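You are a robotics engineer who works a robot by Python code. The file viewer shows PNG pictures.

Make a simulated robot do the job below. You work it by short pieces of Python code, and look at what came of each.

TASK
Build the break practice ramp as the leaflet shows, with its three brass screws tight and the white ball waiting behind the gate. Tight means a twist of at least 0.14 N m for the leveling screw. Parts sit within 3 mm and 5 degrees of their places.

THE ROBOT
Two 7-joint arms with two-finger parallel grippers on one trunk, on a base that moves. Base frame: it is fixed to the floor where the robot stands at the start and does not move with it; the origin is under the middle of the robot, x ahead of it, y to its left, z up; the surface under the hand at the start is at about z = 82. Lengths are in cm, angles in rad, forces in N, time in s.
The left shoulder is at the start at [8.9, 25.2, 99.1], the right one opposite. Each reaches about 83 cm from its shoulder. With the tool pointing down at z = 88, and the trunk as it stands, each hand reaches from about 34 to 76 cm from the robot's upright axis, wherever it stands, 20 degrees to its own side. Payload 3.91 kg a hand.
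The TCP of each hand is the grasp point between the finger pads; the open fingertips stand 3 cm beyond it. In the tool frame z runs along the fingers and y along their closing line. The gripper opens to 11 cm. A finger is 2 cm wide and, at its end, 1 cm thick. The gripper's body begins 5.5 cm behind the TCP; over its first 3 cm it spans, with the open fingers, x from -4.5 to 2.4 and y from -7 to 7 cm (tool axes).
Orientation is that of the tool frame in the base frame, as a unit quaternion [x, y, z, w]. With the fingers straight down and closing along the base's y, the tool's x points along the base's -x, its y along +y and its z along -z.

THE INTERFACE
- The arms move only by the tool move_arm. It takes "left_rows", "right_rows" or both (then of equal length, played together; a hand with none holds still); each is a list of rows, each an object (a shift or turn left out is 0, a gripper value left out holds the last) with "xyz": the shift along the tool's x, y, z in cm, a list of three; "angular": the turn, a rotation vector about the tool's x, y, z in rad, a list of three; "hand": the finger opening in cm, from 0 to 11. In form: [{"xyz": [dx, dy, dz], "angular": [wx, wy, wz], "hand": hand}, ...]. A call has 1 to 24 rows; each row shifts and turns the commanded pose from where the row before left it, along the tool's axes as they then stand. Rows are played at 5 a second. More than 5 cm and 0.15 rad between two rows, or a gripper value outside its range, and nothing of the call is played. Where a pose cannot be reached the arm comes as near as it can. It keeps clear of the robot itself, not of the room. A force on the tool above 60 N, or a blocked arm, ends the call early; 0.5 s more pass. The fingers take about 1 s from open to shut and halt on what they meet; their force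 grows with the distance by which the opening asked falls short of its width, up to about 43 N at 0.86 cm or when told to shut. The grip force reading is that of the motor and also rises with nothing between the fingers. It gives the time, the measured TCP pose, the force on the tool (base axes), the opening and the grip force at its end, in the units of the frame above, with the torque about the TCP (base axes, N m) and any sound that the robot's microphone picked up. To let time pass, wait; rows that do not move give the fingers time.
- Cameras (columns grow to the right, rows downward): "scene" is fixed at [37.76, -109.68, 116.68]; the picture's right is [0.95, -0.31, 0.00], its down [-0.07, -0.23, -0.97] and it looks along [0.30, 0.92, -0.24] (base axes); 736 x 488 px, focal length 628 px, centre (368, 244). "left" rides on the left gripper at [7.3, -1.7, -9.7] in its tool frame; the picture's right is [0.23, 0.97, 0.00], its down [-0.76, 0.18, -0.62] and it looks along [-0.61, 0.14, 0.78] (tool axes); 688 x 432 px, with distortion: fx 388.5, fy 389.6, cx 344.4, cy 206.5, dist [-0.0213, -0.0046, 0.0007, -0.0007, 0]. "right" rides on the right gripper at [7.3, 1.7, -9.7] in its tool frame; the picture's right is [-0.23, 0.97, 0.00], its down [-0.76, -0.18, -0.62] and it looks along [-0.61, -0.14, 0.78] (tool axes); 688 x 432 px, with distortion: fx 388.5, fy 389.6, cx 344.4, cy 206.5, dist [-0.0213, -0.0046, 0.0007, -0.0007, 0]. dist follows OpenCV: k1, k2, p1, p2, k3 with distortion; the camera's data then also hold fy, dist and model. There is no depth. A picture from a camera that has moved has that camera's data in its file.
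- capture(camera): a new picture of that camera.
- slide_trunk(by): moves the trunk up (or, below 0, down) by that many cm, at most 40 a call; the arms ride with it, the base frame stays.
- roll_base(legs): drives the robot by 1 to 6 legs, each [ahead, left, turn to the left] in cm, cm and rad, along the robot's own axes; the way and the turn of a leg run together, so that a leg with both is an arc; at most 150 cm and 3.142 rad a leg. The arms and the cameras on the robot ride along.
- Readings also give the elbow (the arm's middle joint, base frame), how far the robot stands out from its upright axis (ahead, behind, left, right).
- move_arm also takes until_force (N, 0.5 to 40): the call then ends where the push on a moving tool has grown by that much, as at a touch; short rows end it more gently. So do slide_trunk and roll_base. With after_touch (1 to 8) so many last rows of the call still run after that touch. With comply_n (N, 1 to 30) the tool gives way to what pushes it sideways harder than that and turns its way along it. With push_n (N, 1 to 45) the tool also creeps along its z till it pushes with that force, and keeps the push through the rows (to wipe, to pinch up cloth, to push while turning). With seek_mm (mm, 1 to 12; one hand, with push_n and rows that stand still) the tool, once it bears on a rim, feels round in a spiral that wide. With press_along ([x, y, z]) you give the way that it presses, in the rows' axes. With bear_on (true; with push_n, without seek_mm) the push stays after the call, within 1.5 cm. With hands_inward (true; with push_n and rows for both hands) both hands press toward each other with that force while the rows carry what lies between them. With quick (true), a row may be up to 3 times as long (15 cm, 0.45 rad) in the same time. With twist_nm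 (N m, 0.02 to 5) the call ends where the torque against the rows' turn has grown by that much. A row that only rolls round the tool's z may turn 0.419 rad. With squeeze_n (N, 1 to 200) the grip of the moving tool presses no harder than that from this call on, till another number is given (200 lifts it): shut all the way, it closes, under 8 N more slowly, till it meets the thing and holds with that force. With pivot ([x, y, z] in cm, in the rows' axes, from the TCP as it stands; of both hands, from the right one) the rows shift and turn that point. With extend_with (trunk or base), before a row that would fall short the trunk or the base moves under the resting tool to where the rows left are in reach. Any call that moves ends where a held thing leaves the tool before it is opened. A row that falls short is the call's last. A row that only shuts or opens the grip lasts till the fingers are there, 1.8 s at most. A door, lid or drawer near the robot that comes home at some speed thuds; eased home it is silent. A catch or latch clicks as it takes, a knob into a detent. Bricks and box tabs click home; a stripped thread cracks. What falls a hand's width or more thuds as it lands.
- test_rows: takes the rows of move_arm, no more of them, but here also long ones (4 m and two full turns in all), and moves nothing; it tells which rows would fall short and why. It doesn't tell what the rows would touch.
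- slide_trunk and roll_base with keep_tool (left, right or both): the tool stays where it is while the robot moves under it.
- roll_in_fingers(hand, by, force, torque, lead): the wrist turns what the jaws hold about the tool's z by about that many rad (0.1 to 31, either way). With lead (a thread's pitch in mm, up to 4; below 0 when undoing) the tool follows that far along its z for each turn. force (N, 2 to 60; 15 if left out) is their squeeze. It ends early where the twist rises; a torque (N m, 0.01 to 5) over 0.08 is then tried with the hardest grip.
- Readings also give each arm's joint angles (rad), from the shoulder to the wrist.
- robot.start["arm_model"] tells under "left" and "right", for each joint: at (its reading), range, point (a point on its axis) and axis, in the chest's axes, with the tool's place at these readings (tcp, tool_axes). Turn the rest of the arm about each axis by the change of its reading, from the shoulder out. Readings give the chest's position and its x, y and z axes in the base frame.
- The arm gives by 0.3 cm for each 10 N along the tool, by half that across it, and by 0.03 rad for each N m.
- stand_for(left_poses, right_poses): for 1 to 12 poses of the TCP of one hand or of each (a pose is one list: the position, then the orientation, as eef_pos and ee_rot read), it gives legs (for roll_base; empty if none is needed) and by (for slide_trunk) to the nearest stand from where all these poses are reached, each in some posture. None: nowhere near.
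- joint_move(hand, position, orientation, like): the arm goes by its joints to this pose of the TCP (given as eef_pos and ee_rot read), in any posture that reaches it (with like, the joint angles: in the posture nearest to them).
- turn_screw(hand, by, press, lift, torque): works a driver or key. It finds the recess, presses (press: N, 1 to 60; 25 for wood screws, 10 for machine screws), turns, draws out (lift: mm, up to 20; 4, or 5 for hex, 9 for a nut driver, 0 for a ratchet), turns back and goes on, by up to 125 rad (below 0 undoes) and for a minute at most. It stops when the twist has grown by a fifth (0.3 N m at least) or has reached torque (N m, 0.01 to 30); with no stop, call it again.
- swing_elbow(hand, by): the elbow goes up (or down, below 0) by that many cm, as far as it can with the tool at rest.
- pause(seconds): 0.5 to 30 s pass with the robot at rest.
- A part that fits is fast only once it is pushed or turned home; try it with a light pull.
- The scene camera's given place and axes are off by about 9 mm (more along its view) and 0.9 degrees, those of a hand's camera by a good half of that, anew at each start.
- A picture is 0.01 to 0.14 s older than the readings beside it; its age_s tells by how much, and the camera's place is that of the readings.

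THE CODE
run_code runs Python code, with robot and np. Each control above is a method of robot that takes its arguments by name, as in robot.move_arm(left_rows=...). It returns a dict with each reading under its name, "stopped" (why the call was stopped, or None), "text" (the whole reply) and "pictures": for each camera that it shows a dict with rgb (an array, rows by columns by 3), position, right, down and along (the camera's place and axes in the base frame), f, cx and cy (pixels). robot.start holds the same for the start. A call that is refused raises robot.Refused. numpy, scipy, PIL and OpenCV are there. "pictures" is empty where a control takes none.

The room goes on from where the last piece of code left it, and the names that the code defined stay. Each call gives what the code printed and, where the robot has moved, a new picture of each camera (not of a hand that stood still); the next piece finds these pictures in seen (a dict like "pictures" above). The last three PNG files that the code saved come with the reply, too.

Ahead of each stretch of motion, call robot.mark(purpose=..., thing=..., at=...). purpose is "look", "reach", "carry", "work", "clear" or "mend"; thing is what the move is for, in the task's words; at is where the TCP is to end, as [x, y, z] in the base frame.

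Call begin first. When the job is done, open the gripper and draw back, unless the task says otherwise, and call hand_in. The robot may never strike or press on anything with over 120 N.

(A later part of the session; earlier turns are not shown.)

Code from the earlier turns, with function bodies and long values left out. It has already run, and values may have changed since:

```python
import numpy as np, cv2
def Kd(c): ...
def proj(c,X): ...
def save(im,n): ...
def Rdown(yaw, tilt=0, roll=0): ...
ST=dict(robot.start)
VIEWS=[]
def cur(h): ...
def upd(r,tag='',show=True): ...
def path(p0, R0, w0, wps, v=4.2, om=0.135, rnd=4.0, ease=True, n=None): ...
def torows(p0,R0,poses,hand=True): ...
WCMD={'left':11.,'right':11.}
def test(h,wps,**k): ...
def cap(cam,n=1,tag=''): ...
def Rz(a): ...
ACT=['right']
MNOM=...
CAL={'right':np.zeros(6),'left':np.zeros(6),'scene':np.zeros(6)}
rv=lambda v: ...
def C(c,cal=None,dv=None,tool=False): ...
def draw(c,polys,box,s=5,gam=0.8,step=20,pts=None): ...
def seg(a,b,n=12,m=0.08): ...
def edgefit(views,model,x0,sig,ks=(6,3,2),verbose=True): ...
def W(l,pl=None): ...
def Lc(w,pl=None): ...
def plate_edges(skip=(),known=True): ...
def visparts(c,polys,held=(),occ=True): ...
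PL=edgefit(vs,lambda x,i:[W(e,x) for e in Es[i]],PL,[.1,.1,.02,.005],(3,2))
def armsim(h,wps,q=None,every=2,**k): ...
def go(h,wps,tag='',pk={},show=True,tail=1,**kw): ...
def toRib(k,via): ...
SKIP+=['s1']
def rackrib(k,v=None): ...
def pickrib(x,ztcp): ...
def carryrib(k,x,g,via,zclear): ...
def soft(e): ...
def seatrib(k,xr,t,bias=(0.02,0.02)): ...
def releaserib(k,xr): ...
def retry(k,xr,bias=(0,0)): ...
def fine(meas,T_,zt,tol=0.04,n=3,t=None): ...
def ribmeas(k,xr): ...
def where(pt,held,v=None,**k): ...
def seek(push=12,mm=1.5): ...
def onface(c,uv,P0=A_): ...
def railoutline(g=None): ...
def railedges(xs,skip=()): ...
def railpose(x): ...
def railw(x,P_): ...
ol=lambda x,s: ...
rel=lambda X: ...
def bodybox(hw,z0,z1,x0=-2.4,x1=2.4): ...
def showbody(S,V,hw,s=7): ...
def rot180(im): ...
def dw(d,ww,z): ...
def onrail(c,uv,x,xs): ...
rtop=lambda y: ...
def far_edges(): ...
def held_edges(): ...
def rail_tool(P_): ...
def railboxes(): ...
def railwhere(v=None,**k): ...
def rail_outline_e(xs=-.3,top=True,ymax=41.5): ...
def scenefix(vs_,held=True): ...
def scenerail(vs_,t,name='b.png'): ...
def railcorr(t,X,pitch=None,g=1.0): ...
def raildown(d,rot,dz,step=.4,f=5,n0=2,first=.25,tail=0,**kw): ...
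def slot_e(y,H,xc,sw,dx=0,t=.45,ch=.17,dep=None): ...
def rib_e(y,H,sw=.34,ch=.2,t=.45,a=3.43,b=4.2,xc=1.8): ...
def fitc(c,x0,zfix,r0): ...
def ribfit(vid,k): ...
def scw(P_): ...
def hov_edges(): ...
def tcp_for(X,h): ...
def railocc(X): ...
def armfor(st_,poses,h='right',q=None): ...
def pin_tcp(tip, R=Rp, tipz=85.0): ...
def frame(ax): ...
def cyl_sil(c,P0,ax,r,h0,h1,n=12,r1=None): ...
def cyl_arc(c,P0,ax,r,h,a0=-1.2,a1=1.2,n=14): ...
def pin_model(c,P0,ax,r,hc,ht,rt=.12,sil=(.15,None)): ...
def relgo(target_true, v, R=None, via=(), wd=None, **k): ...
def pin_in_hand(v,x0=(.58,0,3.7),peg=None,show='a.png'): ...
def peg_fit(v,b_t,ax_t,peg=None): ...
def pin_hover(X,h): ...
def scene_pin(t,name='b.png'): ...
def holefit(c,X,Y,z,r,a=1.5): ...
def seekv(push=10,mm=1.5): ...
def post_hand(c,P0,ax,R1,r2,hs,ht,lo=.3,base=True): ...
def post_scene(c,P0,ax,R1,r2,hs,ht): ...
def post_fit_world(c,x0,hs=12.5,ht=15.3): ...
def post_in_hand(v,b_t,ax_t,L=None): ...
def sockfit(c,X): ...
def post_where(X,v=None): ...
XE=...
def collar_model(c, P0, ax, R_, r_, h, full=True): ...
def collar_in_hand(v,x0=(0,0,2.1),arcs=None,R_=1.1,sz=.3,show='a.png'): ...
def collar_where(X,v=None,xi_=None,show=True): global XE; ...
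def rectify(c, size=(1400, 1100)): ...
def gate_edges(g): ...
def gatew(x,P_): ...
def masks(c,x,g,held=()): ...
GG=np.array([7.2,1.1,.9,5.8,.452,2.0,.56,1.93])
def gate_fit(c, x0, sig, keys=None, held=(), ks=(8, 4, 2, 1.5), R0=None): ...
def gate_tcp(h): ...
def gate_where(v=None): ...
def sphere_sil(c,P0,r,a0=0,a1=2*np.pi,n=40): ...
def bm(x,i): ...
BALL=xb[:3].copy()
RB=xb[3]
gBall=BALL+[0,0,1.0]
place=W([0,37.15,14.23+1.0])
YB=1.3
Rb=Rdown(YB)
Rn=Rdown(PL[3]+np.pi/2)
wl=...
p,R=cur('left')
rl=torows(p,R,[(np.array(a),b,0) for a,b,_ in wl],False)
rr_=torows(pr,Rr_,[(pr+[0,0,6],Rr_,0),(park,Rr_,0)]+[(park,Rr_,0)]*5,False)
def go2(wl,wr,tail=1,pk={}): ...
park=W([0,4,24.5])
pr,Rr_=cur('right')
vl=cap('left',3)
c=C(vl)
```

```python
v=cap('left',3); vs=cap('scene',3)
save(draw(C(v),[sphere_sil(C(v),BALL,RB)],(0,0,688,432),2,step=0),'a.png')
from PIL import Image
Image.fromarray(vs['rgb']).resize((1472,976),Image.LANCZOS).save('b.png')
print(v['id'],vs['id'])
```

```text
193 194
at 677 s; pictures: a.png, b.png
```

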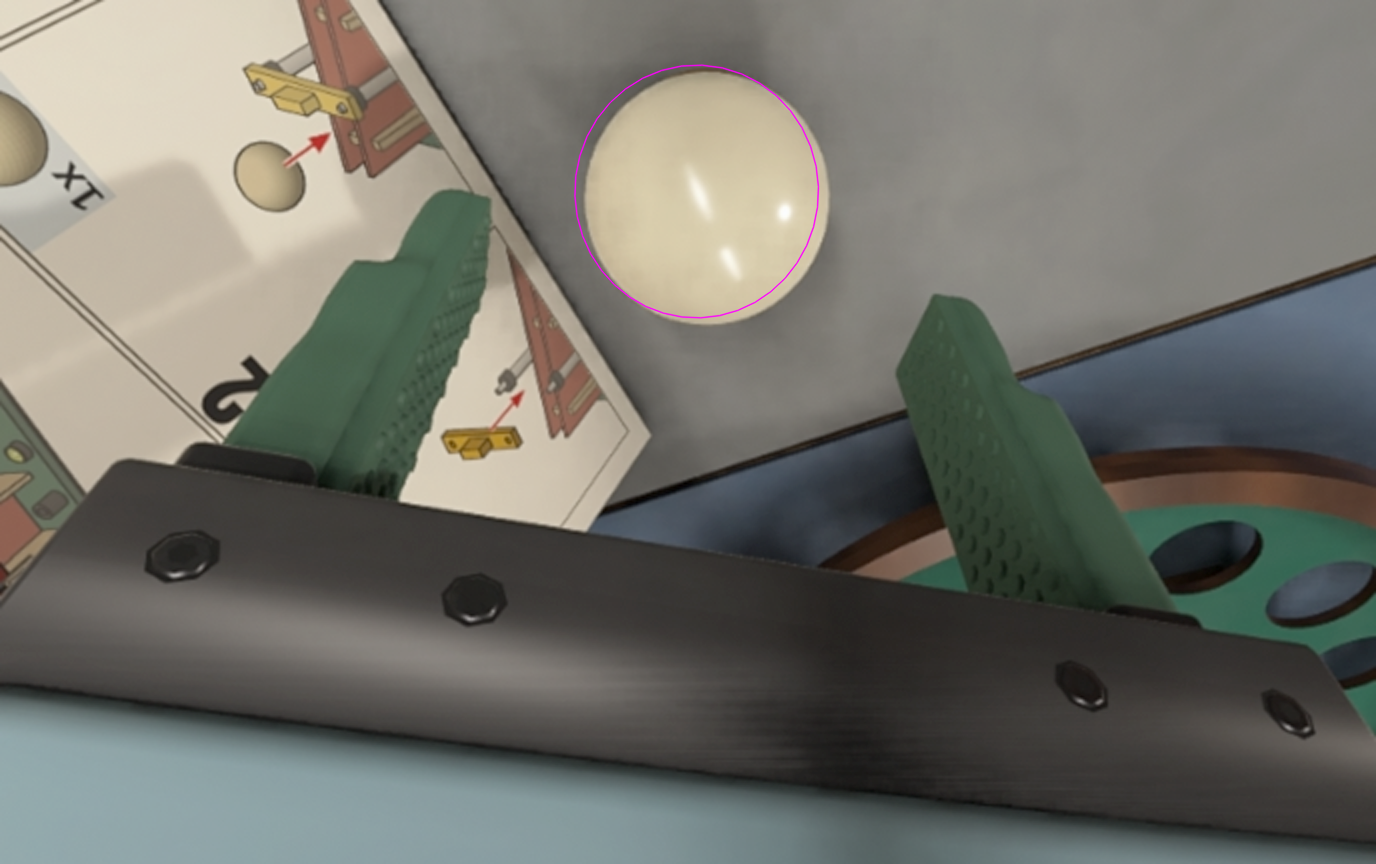

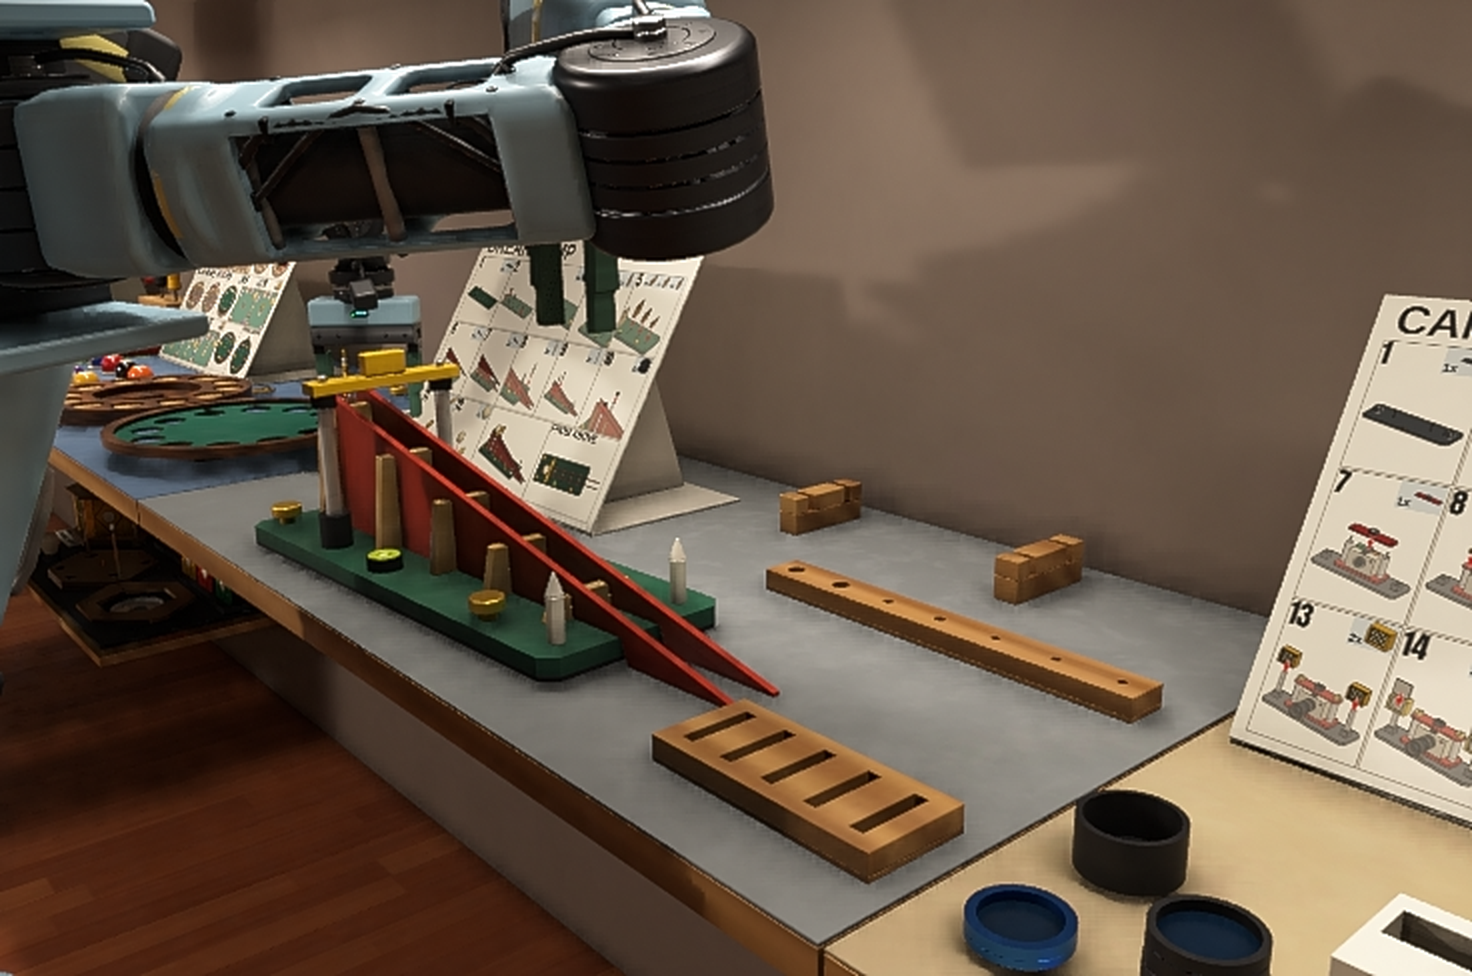

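```python
print(CAL, MNOM)
def fing(w,hw=1.0):
    E=[]
    for s in(-1,1):
        y=s*w/2
        E+=[np.linspace([hw,y,-2],[hw,y,3],12),np.linspace([-hw,y,-2],[-hw,y,3],12),np.linspace([-hw,y,3],[hw,y,3],6),np.linspace([hw,y,3],[hw,y+s*1,3],6)]
    return E
ct=C(v,tool=True)
save(draw(ct,fing(v['w']),(150,60,620,320),3,step=20,gam=.7),'a.png')
# right camera for comparison: latest right view
vr=[x for x in VIEWS if x['cam']=='right'][-1]
save(draw(C(vr,tool=True),fing(vr['w']),(150,60,620,320),3,step=20,gam=.7),'b.png')
print(v['w'],vr['w'],vr['id'])
```

```text
{'right': array([ 0.627, -0.082,  0.422, -0.007, -0.011,  0.002]), 'left': array([-0.123, -0.103, -0.47 ,  0.006, -0.006,  0.002]), 'scene': array([ 0.877, -0.223,  0.743, -0.01 ,  0.014, -0.013])} {'right': (array([ 7.3,  1.7, -9.7]), array([[-0.227, -0.761, -0.608],
       [ 0.974, -0.177, -0.142],
       [-0.   , -0.625,  0.781]])), 'left': (array([ 7.3, -1.7, -9.7]), array([[ 0.227, -0.761, -0.608],
       [ 0.974,  0.177,  0.142],
       [ 0.   , -0.625,  0.781]]))}
8.26 1.04 189
at 677 s; pictures: a.png, b.png
```

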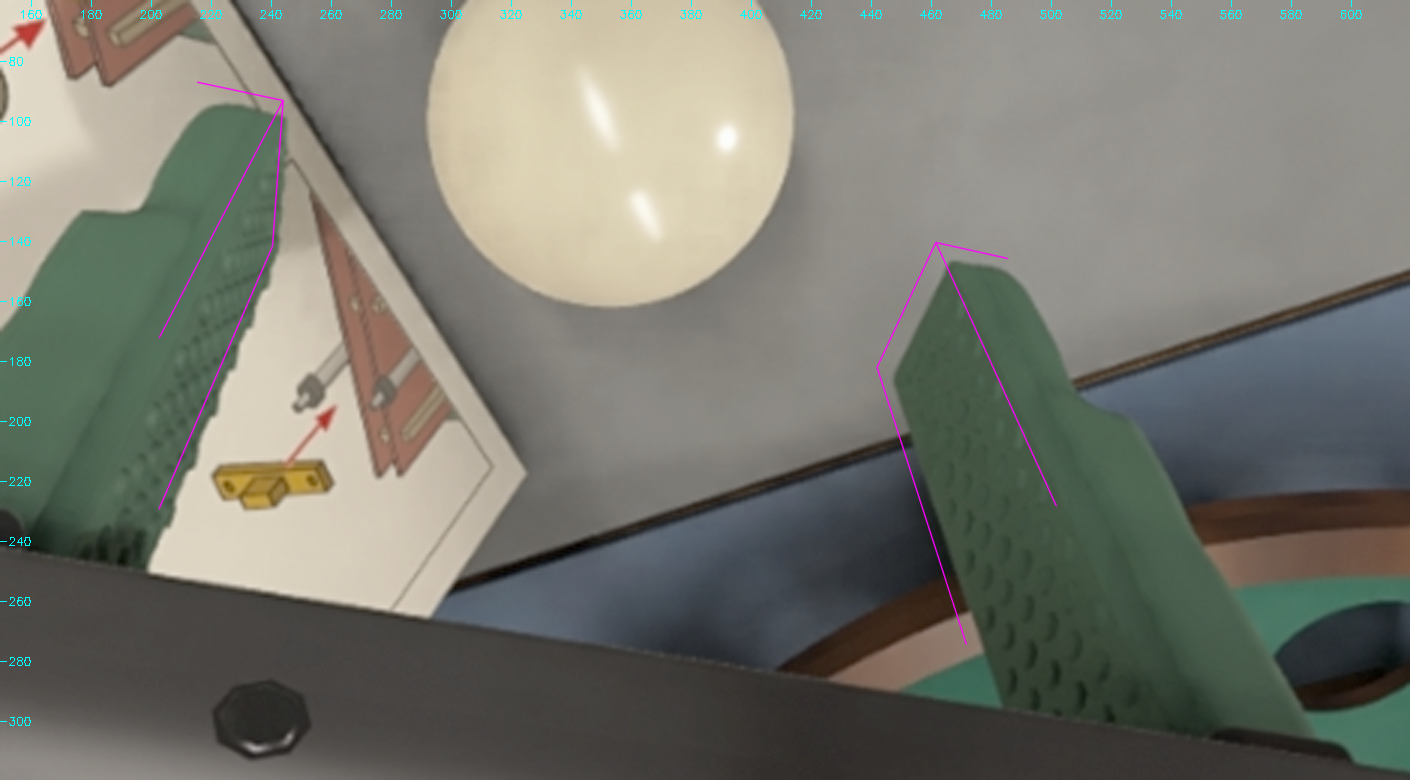

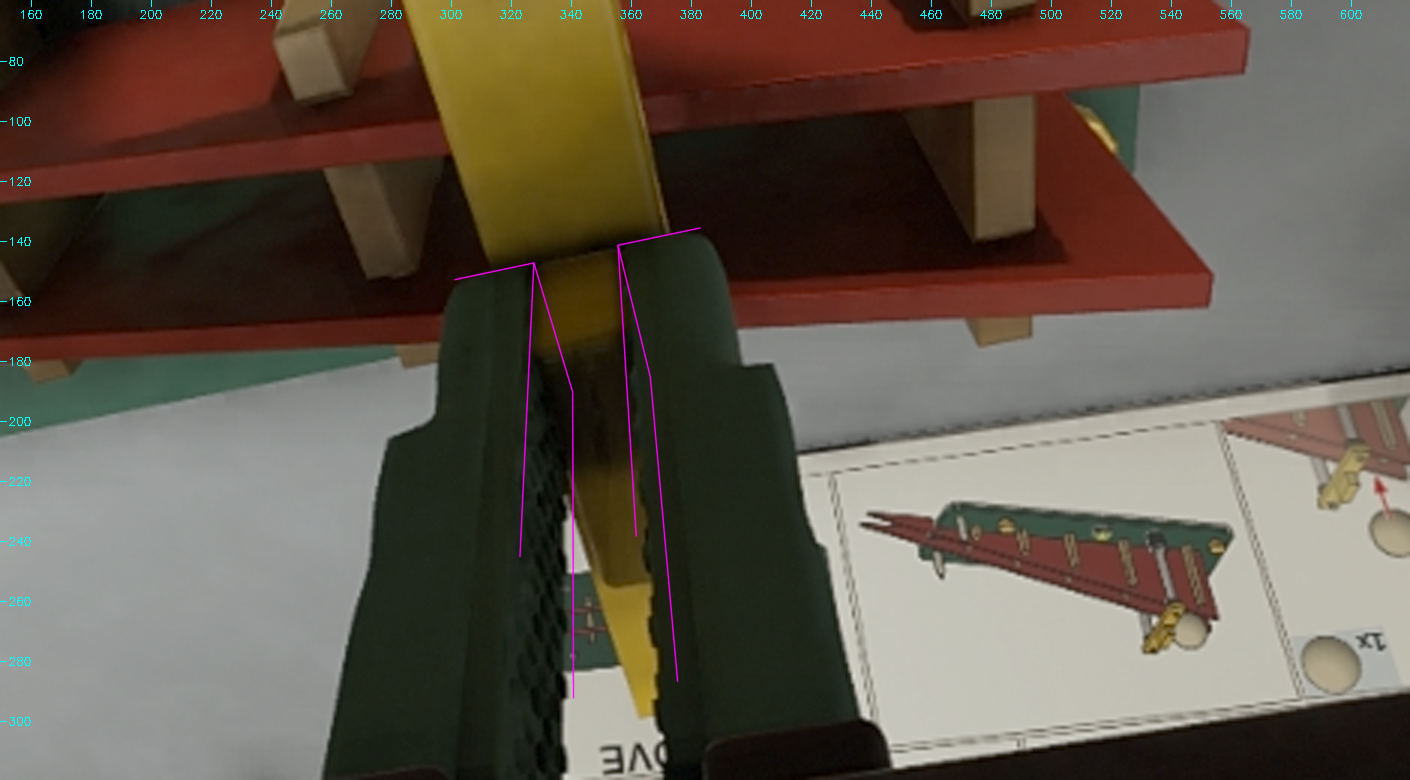

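```python
gBall=BALL+[0,0,1.0]; Rb=Rdown(1.3)
robot.mark(purpose='reach',thing='white ball',at=list(map(float,gBall)))
r=go('left',[(gBall+[0,0,0.1],Rb,None)],pk=dict(v=1.6),tail=1)
print(cur('left')[0]-gBall)
v=cap('left',2)
save(draw(C(v),[sphere_sil(C(v),BALL,RB)],(0,0,688,432),2,step=0),'a.png')
```

```text
t=678.8 stopped=None
 left p=[44.24 34.2  85.99] ypr=[ 1.303 -0.002  0.001] w=8.26 g=0.1 F=[0.3, -0.6, 0.3] T=[0.03, 0.0, 0.03]
 right p=[ 56.47 -20.26 108.47] ypr=[ 0.444  0.003 -0.003] w=4.97 g=0.1 F=[0.1, 0.3, 0.2] T=[-0.01, -0.02, 0.01]
  q [1.848, 0.522, -1.716, 1.283, -1.621, 1.335, -1.665] elbow [14.41, 36.44, 112.51]
[ 0.057  0.161 -0.195]
at 679 s; pictures: scene, left, a.png
```

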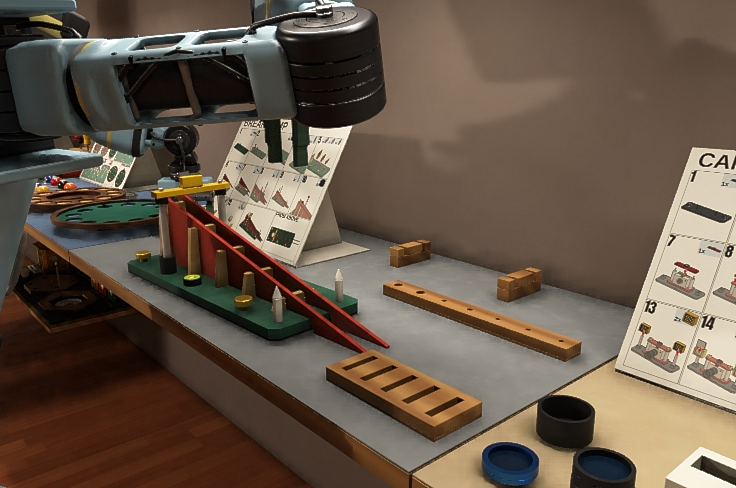

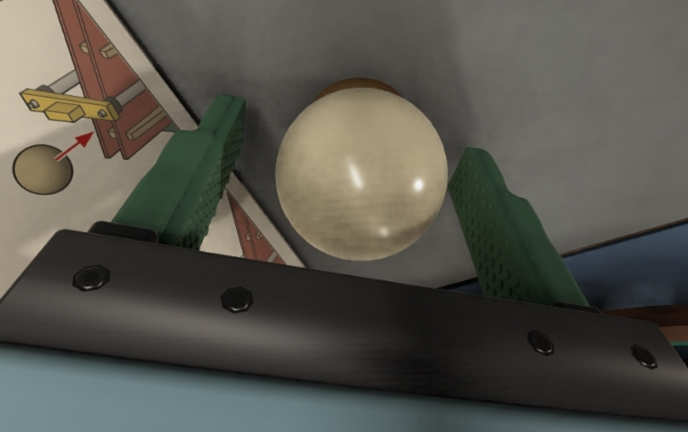

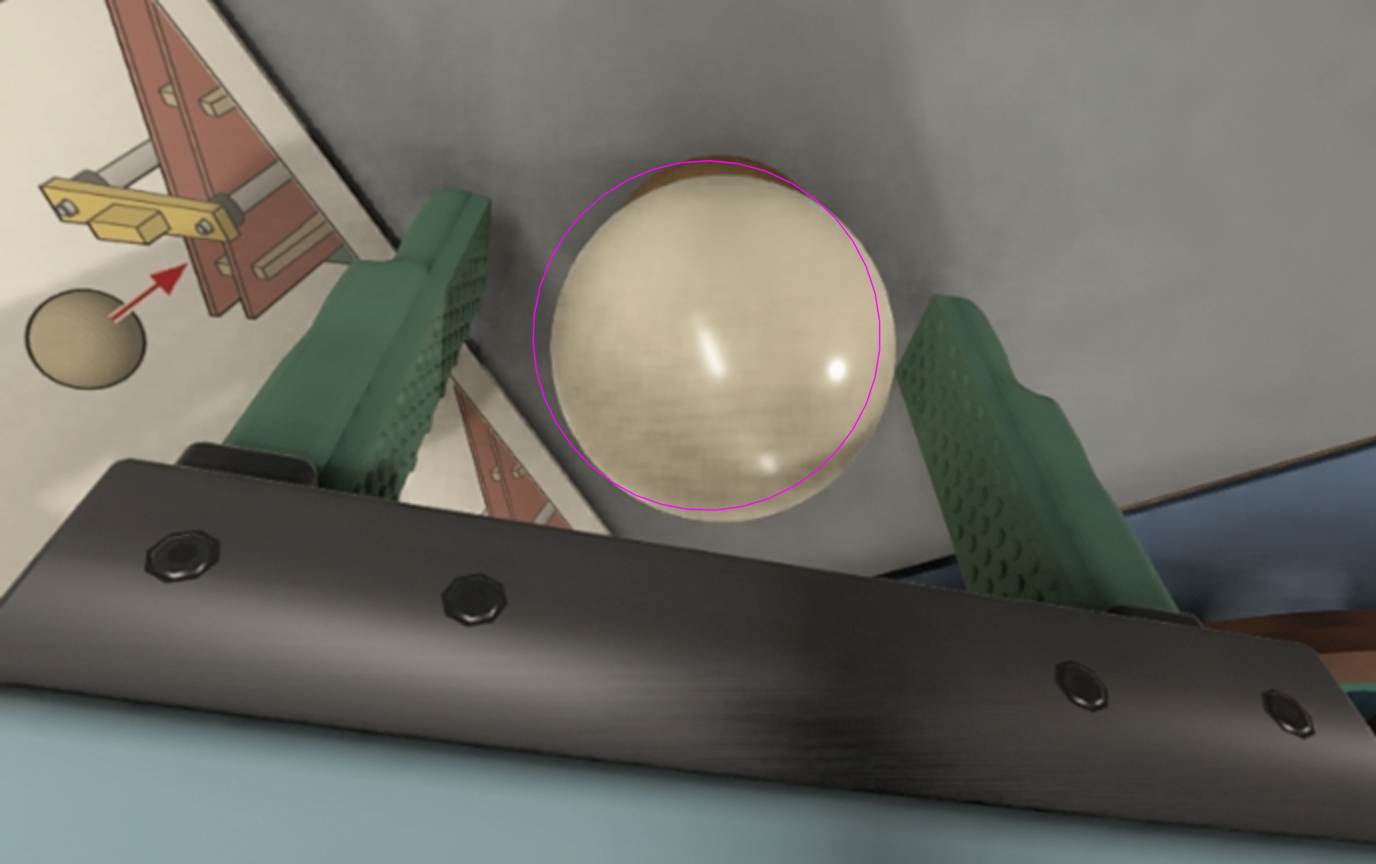

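```python
from scipy.optimize import least_squares
# refine left calibration with the fingertip corners (same convention as the right camera)
obs=np.array([[243.5,98],[466.8,146.8]]); P3=np.array([[1,-4.13,3],[1,4.13,3]])
obs2=np.array([[242.2,142.2],[447.8,184.8]]); P32=np.array([[-0.8,-4.13,3],[-0.8,4.13,3]])
cal0=CAL['left'].copy()
def res(x):
    c=C(v,cal={'left':x},tool=True)
    return np.r_[(proj(c,P3)-obs).ravel()/0.8,(proj(c,P32)-obs2).ravel()/2.5,(x-cal0)/np.array([.3,.3,.3,.006,.006,.006])]
s=least_squares(res,cal0); print(s.x,res(s.x)[:8])
calL={'left':s.x}
def balltool(v,cal,P0,a0=0,a1=2*np.pi):
    ct=C(v,cal=cal,tool=True)
    x=edgefit([ct],lambda x,i:[sphere_sil(ct,x,RB,a0,a1,60)],P0,[.5,.5,.5],ks=(12,6,3,2))
    return x,ct
b,ct=balltool(v,calL,[0,0.2,0.9])
print('ball in tool',b, 'world',v['tp']+v['tR']@b)
save(draw(ct,[sphere_sil(ct,b,RB)]+fing(v['w']),(150,60,620,320),3,step=0),'a.png')
b0,_=balltool(VIEWS[193],calL,[0,0.2,7.4]); print(b0, VIEWS[193]['tp']+VIEWS[193]['tR']@b0)
```

```text
[-0.154 -0.174 -0.027  0.008 -0.005  0.001] [ 0.38   0.107 -0.239 -0.277 -0.69   0.254  0.086 -0.025]
edgefit [-0.     0.24   1.205] sd [0.008 0.005 0.012] med px 0.09 out 0.02 n 60
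ball in tool [-0.     0.24   1.205] world [44.007 34.263 84.786]
edgefit [-0.242  0.092  7.71 ] sd [0.011 0.007 0.025] med px 0.06 out 0.00 n 60
[-0.242  0.092  7.71 ] [44.045 34.156 84.849]
at 679 s; pictures: a.png
```

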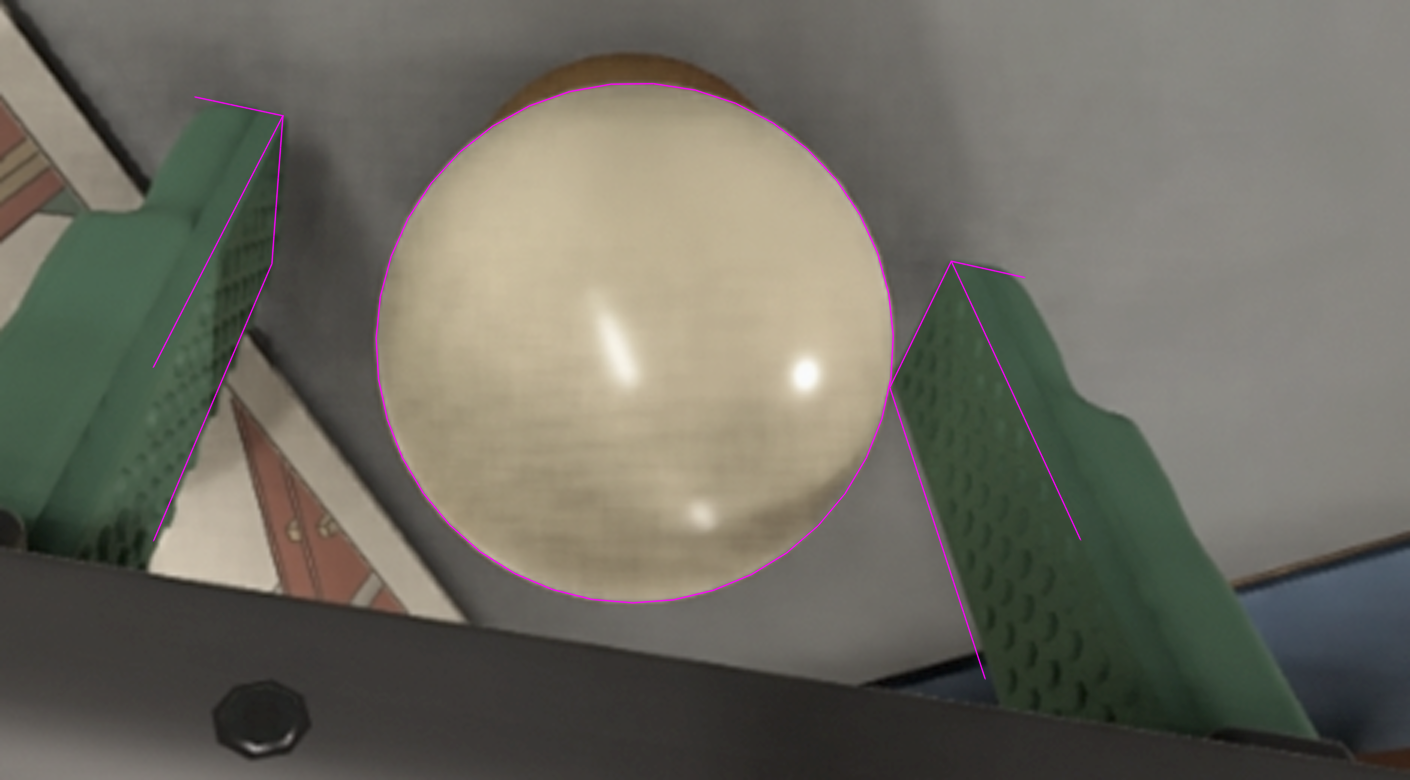

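```python
CAL['left']=s.x.copy()
r=upd(robot.move_arm(left_rows=[{'xyz':[0,0.1,0],'hand':7.2},{'xyz':[0,0.08,0],'hand':6.3},{'hand':0}],squeeze_n=22)); WCMD['left']=0
v=cap('left',2)
ct=C(v,tool=True)
save(draw(ct,[sphere_sil(ct,[0,0,1.2],RB)]+fing(v['w']),(150,60,620,320),3,step=0),'a.png')
```

```text
t=680.8 stopped=None
 left p=[44.18 34.12 86.05] ypr=[ 1.303 -0.002  0.001] w=5.65 g=20.9 F=[0.5, -0.5, -0.5] T=[-0.04, 0.0, -0.05]
 right p=[ 56.48 -20.26 108.46] ypr=[ 0.444  0.003 -0.003] w=4.97 g=0.0 F=[0.4, 0.2, 0.6] T=[0.0, 0.02, -0.01]
at 681 s; pictures: scene, left, a.png
```

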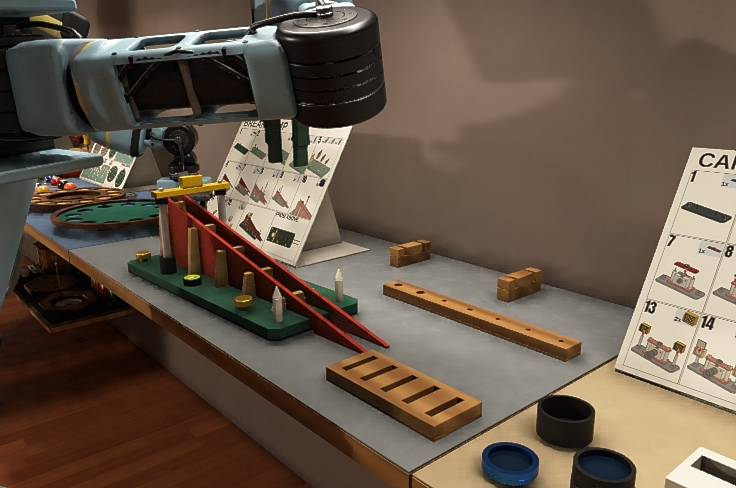

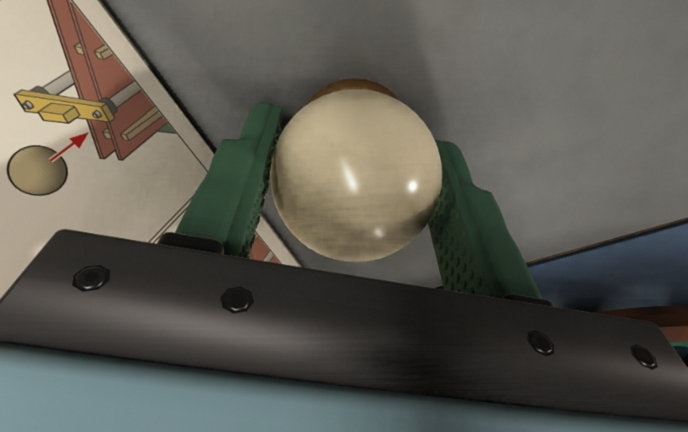

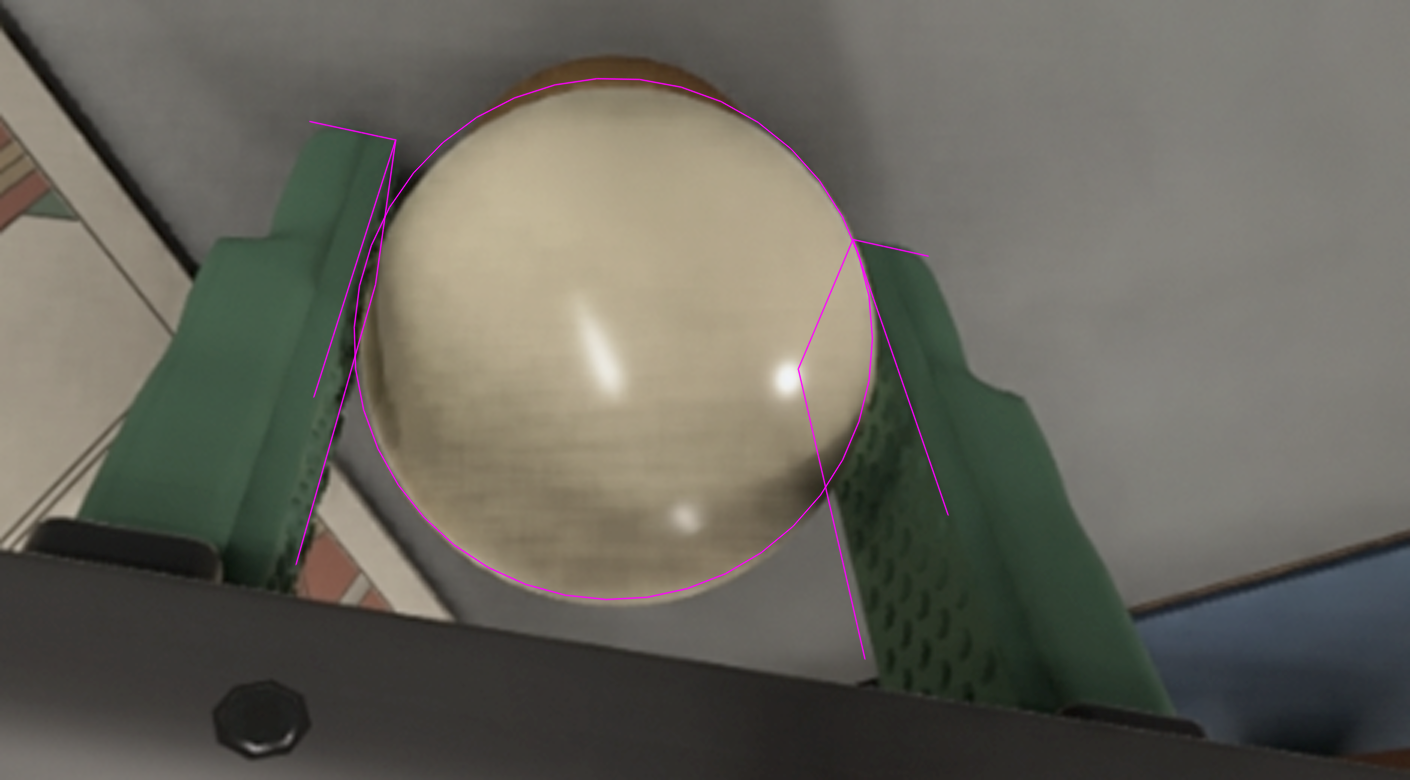

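```python
Rn=Rdown(PL[3]+np.pi/2)
hov=W([0,37.55,18.9])
wps=[(gBall+[0,0,12],Rb,None),(W([1,48,20.8]),Rdown(1.75),None),(W([0,39,20.5]),Rn,None),(hov,Rn,None)]
pp=path(*cur('left'),0,wps)
for q in pp: print(np.round(Lc(q[0]),1))
print(test('left',wps))
```

```text
[12.  58.4  3.6]
[12.  58.3  6.6]
[12.  58.3 10.5]
[11.3 57.6 13.7]
[ 9.3 55.8 15.8]
[ 6.8 53.4 17.3]
[ 4.2 51.  18.8]
[ 2.  48.4 20.1]
[ 0.7 45.2 20.7]
[ 0.3 41.4 20.6]
[ 0.  38.6 20. ]
[-0.  37.6 18.9]
12 rows: every row is in reach
None
at 681 s; pictures: scene
```

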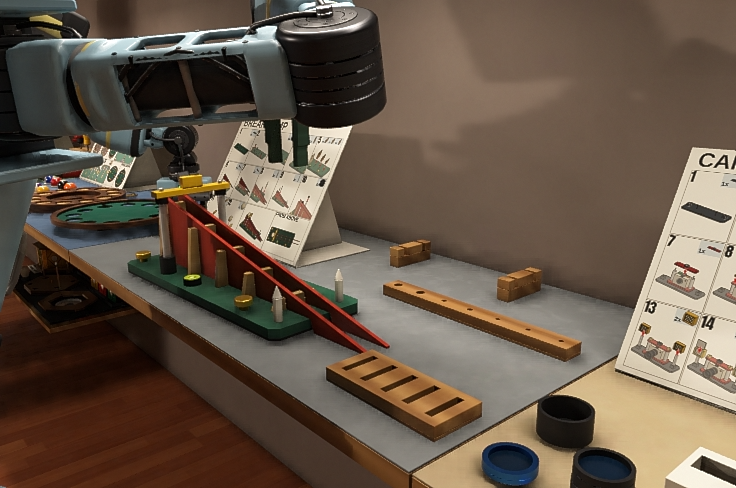

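```python
place=W([0,37.15,15.4])
robot.mark(purpose='carry',thing='white ball',at=list(map(float,place)))
r=go('left',wps,pk=dict(v=3.2),tail=1)
v=cap('left',3); vs=cap('scene',3)
print(Lc(cur('left')[0]))
print('GG',GG,'SKIP',SKIP,len(XE))
```

```text
t=684.3 stopped=None
 left p=[ 42.14  10.08 102.64] ypr=[ 2.006  0.    -0.004] w=5.65 g=20.7 F=[0.2, -0.3, -2.2] T=[-0.02, -0.04, -0.02]
 right p=[ 56.47 -20.24 108.47] ypr=[ 0.444  0.003 -0.003] w=4.97 g=0.0 F=[-0.5, -0.1, -0.9] T=[0.02, -0.01, 0.0]
  q [2.161, 0.298, -1.614, 1.789, -1.412, 1.541, -0.25] elbow [20.17, 31.72, 121.74]
[-0.072 37.481 18.64 ]
GG [7.2   1.1   0.9   5.8   0.452 2.    0.56  1.93 ] SKIP ['pocket', 'h1', 'h3', 'h2', 's1', 's2', 's3', 's4', 's5'] 89
at 684 s; pictures: scene, left
```

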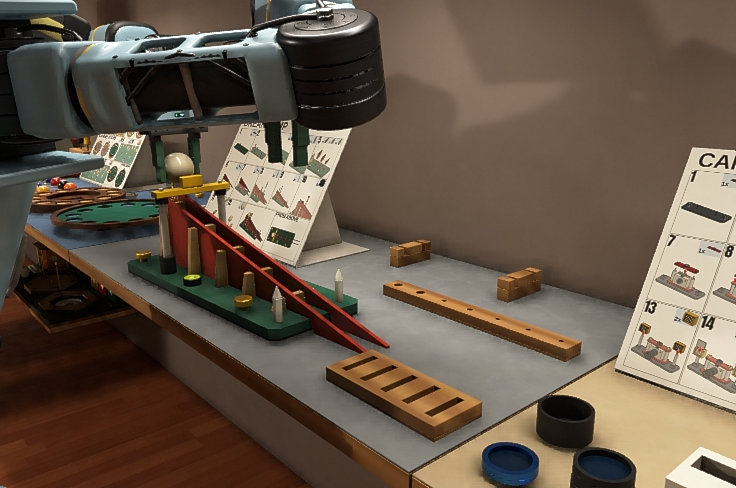

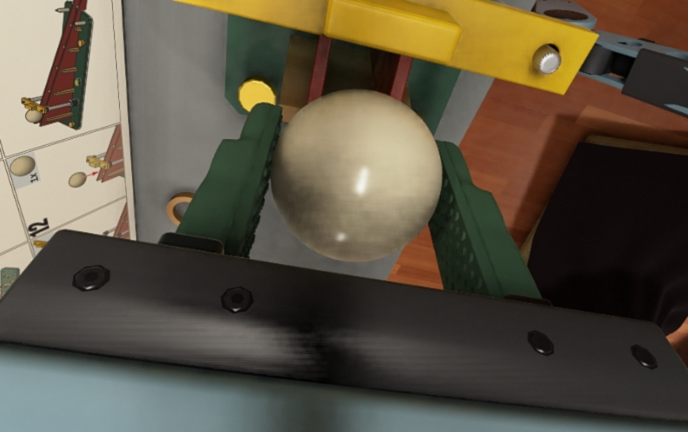

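```python
GE=gate_edges(GG); G0=np.array([0,33,14.6])
gE=[GE[k]+G0 for k in ['side1','end-1','hole-1','htop1','hend-1']]
rails=[np.array([[x,y,rtop(y)] for y in np.linspace(35.2,37.6,8)]) for x in(-2.1,-1.5,1.5,2.1)]
c=C(v)
pe=visparts(c,[W(e) for e in plate_edges(SKIP)])
save(draw(c,[W(e) for e in gE+rails]+pe,(150,0,620,280),3,step=20,gam=.7),'a.png')
b,ct=balltool(v,CAL,[-.08,0.04,1.2]); print('ball local',Lc(v['tp']+v['tR']@b), rtop(37), rtop(39))
```

```text
edgefit [-0.1    0.094  1.227] sd [0.009 0.006 0.013] med px 0.21 out 0.08 n 60
ball local [-0.16  37.582 17.412] 11.66875 12.19375
at 684 s; pictures: a.png
```

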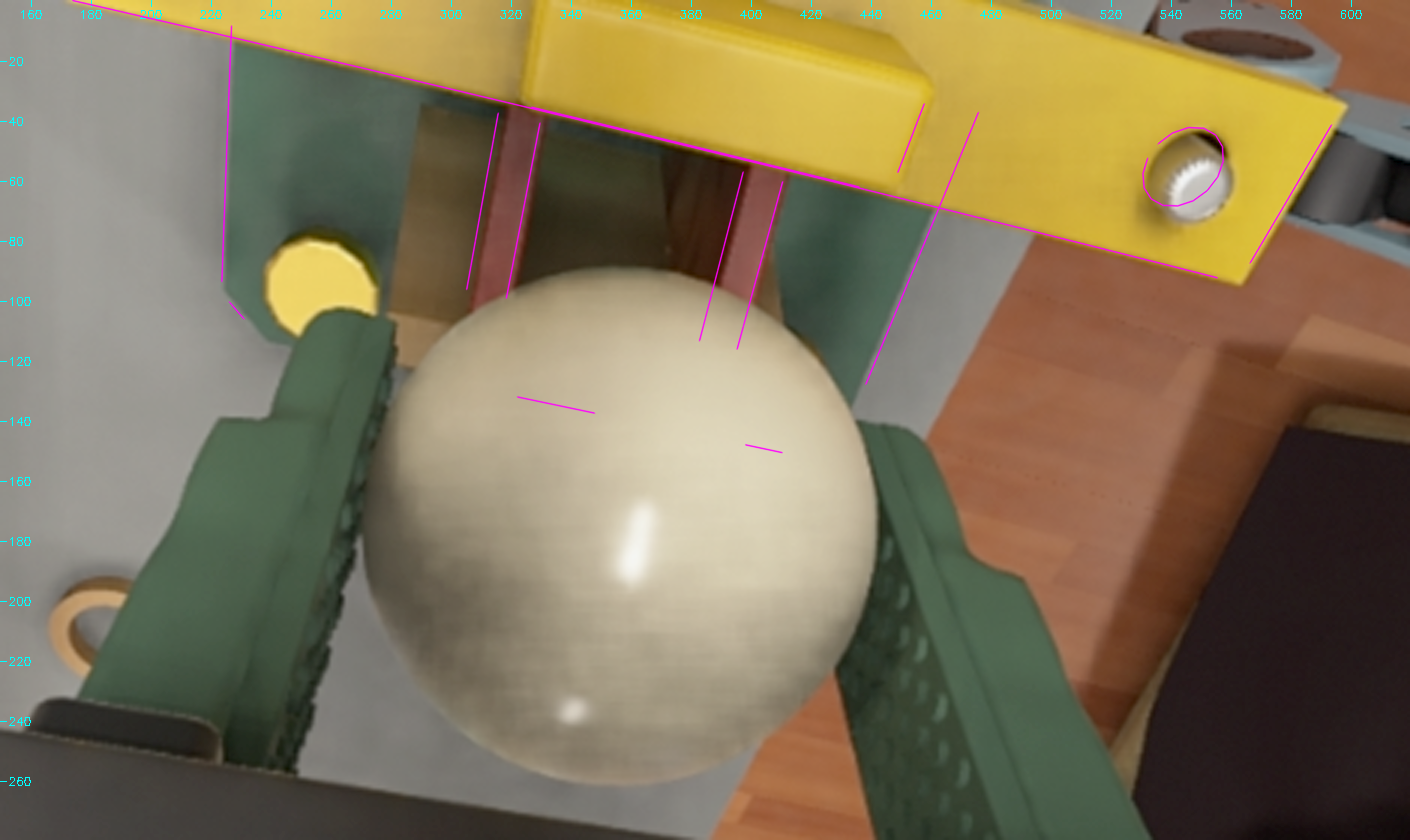

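```python
p,R=cur('left')
steps=[[.02,-.1,-.45],[.02,-.12,-.55],[.02,-.1,-.55],[0,-.03,-.5],[0,0,-.4]]+[[0,0,-.25]]+[[0,0,-.13]]*7
rows=[{'xyz':list(map(float,R.T@Rz(PL[3])@np.array(s_)))} for s_ in steps]
r=upd(robot.move_arm(left_rows=rows,until_force=3))
v=cap('left',3)
b,ct=balltool(v,CAL,[-.1,0.09,1.22]); print('ball local',Lc(v['tp']+v['tR']@b))
c=C(v); pe=visparts(c,[W(e) for e in plate_edges(SKIP)])
save(draw(c,[W(e) for e in gE+rails]+pe,(150,0,688,280),3,step=20,gam=.7),'a.png')
```

```text
t=687.4 stopped=None
 left p=[42.21  9.9  99.29] ypr=[ 2.004  0.    -0.004] w=5.65 g=21.0 F=[-0.2, 0.4, -1.6] T=[0.02, 0.01, 0.0]
 right p=[ 56.48 -20.26 108.46] ypr=[ 0.444  0.003 -0.003] w=4.97 g=0.0 F=[0.6, -1.0, -0.7] T=[0.02, 0.0, 0.03]
edgefit [-0.093  0.089  1.221] sd [0.01  0.006 0.013] med px 0.25 out 0.14 n 57
ball local [-0.168 37.383 14.069]
at 687 s; pictures: scene, left, a.png
```

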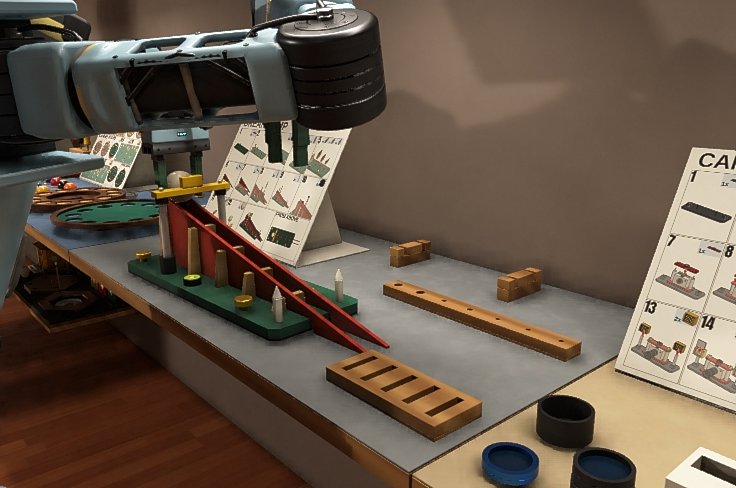

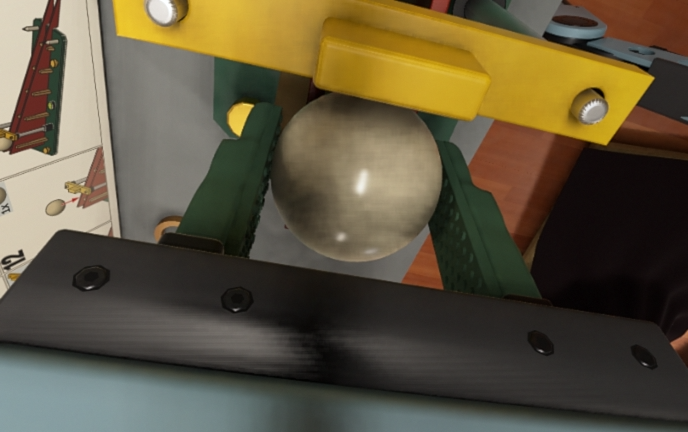

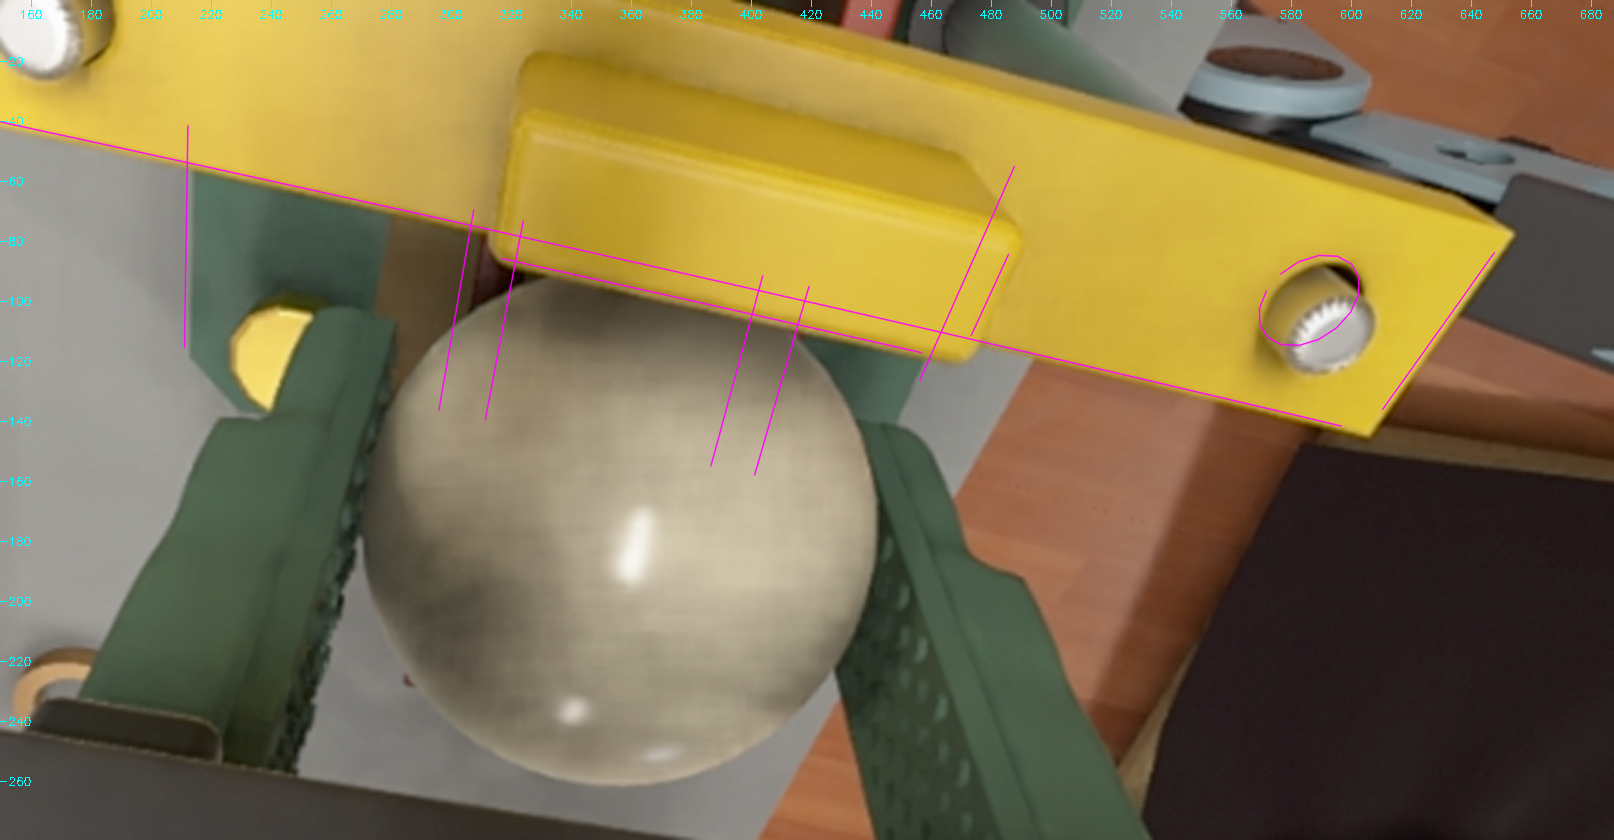

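```python
def gfit(v,name='a.png'):
    c=C(v)
    E=[seg([-7.2,1.1,0],[-2.6,1.1,0],14,.03),seg([2.6,1.1,0],[7.2,1.1,0],14,.03),seg([-7.2,-1.1,0],[-7.2,1.1,0],8,.1),seg([7.2,0.2,0],[7.2,1.1,0],4,.1),
       seg([-7.2,-1.1,-.9],[0,-1.1,-.9],16,.05)]
    E=[e+G0 for e in E]
    E+=[seg([8.5,39,0],[8.5,44,0],8),seg([8.3,44.5,0],[7.5,45.3,0],3),seg([-8.5,42.5,0],[-8.5,44,0],4)]
    tp=v['tp']
    m=lambda x,i:[(W(e)-tp-x[:3])@rv(x[3:])+tp for e in E]
    x=edgefit([c],m,np.zeros(6),[.3,.3,.3,.006,.006,.006],ks=(6,3,2))
    save(draw(c,m(x,0),(80,0,688,280),2.5 if 0 else 2,step=0,gam=.7),name)
    P=tp+x[:3]+rv(x[3:])@(v['tR']@b)
    return x,Lc(P)
print(gfit(v))
print(robot.capture(camera='left')['text'][:900])
```

```text
edgefit [0.198 0.01  0.121 0.002 0.007 0.001] sd [0.011 0.006 0.012 0.002 0.002 0.001] med px 0.12 out 0.03 n 67
(array([0.198, 0.01 , 0.121, 0.002, 0.007, 0.001]), array([ 0.008, 37.313, 14.19 ]))
taken
at 687 s; pictures: a.png
```

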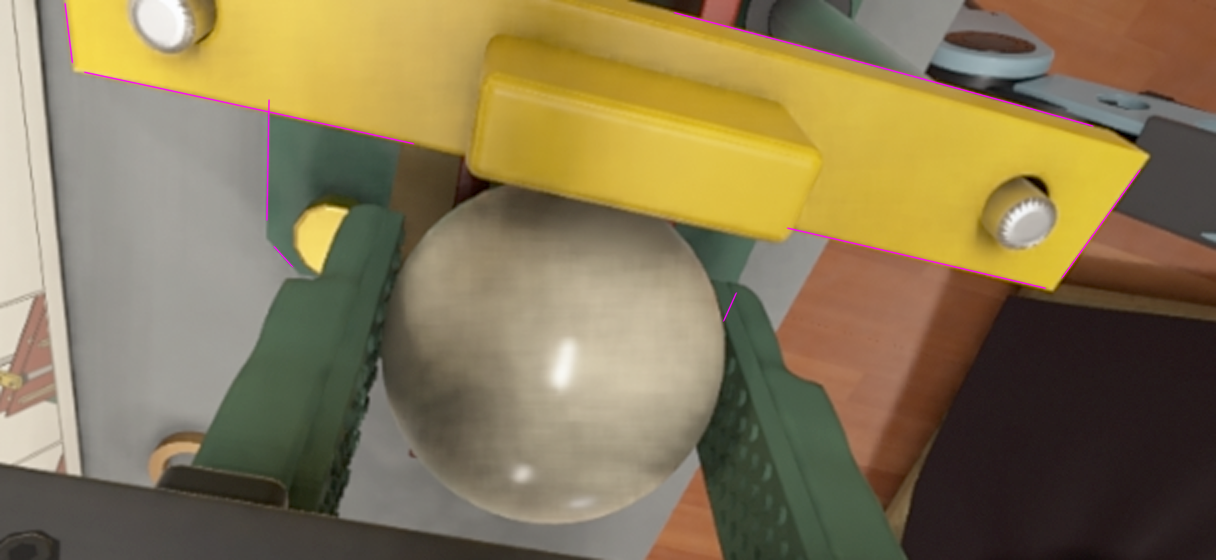

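```python
p,R=cur('left')
steps=[[0,-.07,-.06]]*3+[[0,0,-.07]]*5
rows=[{'xyz':list(map(float,R.T@Rz(PL[3])@np.array(s_)))} for s_ in steps]
r=upd(robot.move_arm(left_rows=rows,until_force=2.5))
v=cap('left',3)
b,ct=balltool(v,CAL,[-.1,0.09,1.22]); print('ball local',Lc(v['tp']+v['tR']@b))
print(gfit(v))
```

```text
t=688.7 stopped=stopped in row 4 (left hand): the force on the tool changed by as much as was asked; the commanded pose now lies on the row's line, as far along as the tool got
 left p=[42.3   9.75 99.23] ypr=[ 2.006  0.    -0.004] w=5.65 g=20.6 F=[-0.1, 0.2, -1.0] T=[0.0, 0.0, 0.0]
 right p=[ 56.47 -20.26 108.46] ypr=[ 0.444  0.003 -0.003] w=4.97 g=0.1 F=[-0.4, -0.1, 0.5] T=[-0.04, 0.0, 0.03]
edgefit [-0.095  0.089  1.222] sd [0.011 0.006 0.014] med px 0.24 out 0.12 n 52
ball local [-0.151 37.21  14.007]
edgefit [ 0.109  0.049  0.079  0.001  0.006 -0.001] sd [0.01  0.006 0.011 0.002 0.002 0.001] med px 0.14 out 0.04 n 68
(array([ 0.109,  0.049,  0.079,  0.001,  0.006, -0.001]), array([-0.038, 37.213, 14.086]))
at 689 s; pictures: scene, a.png
```

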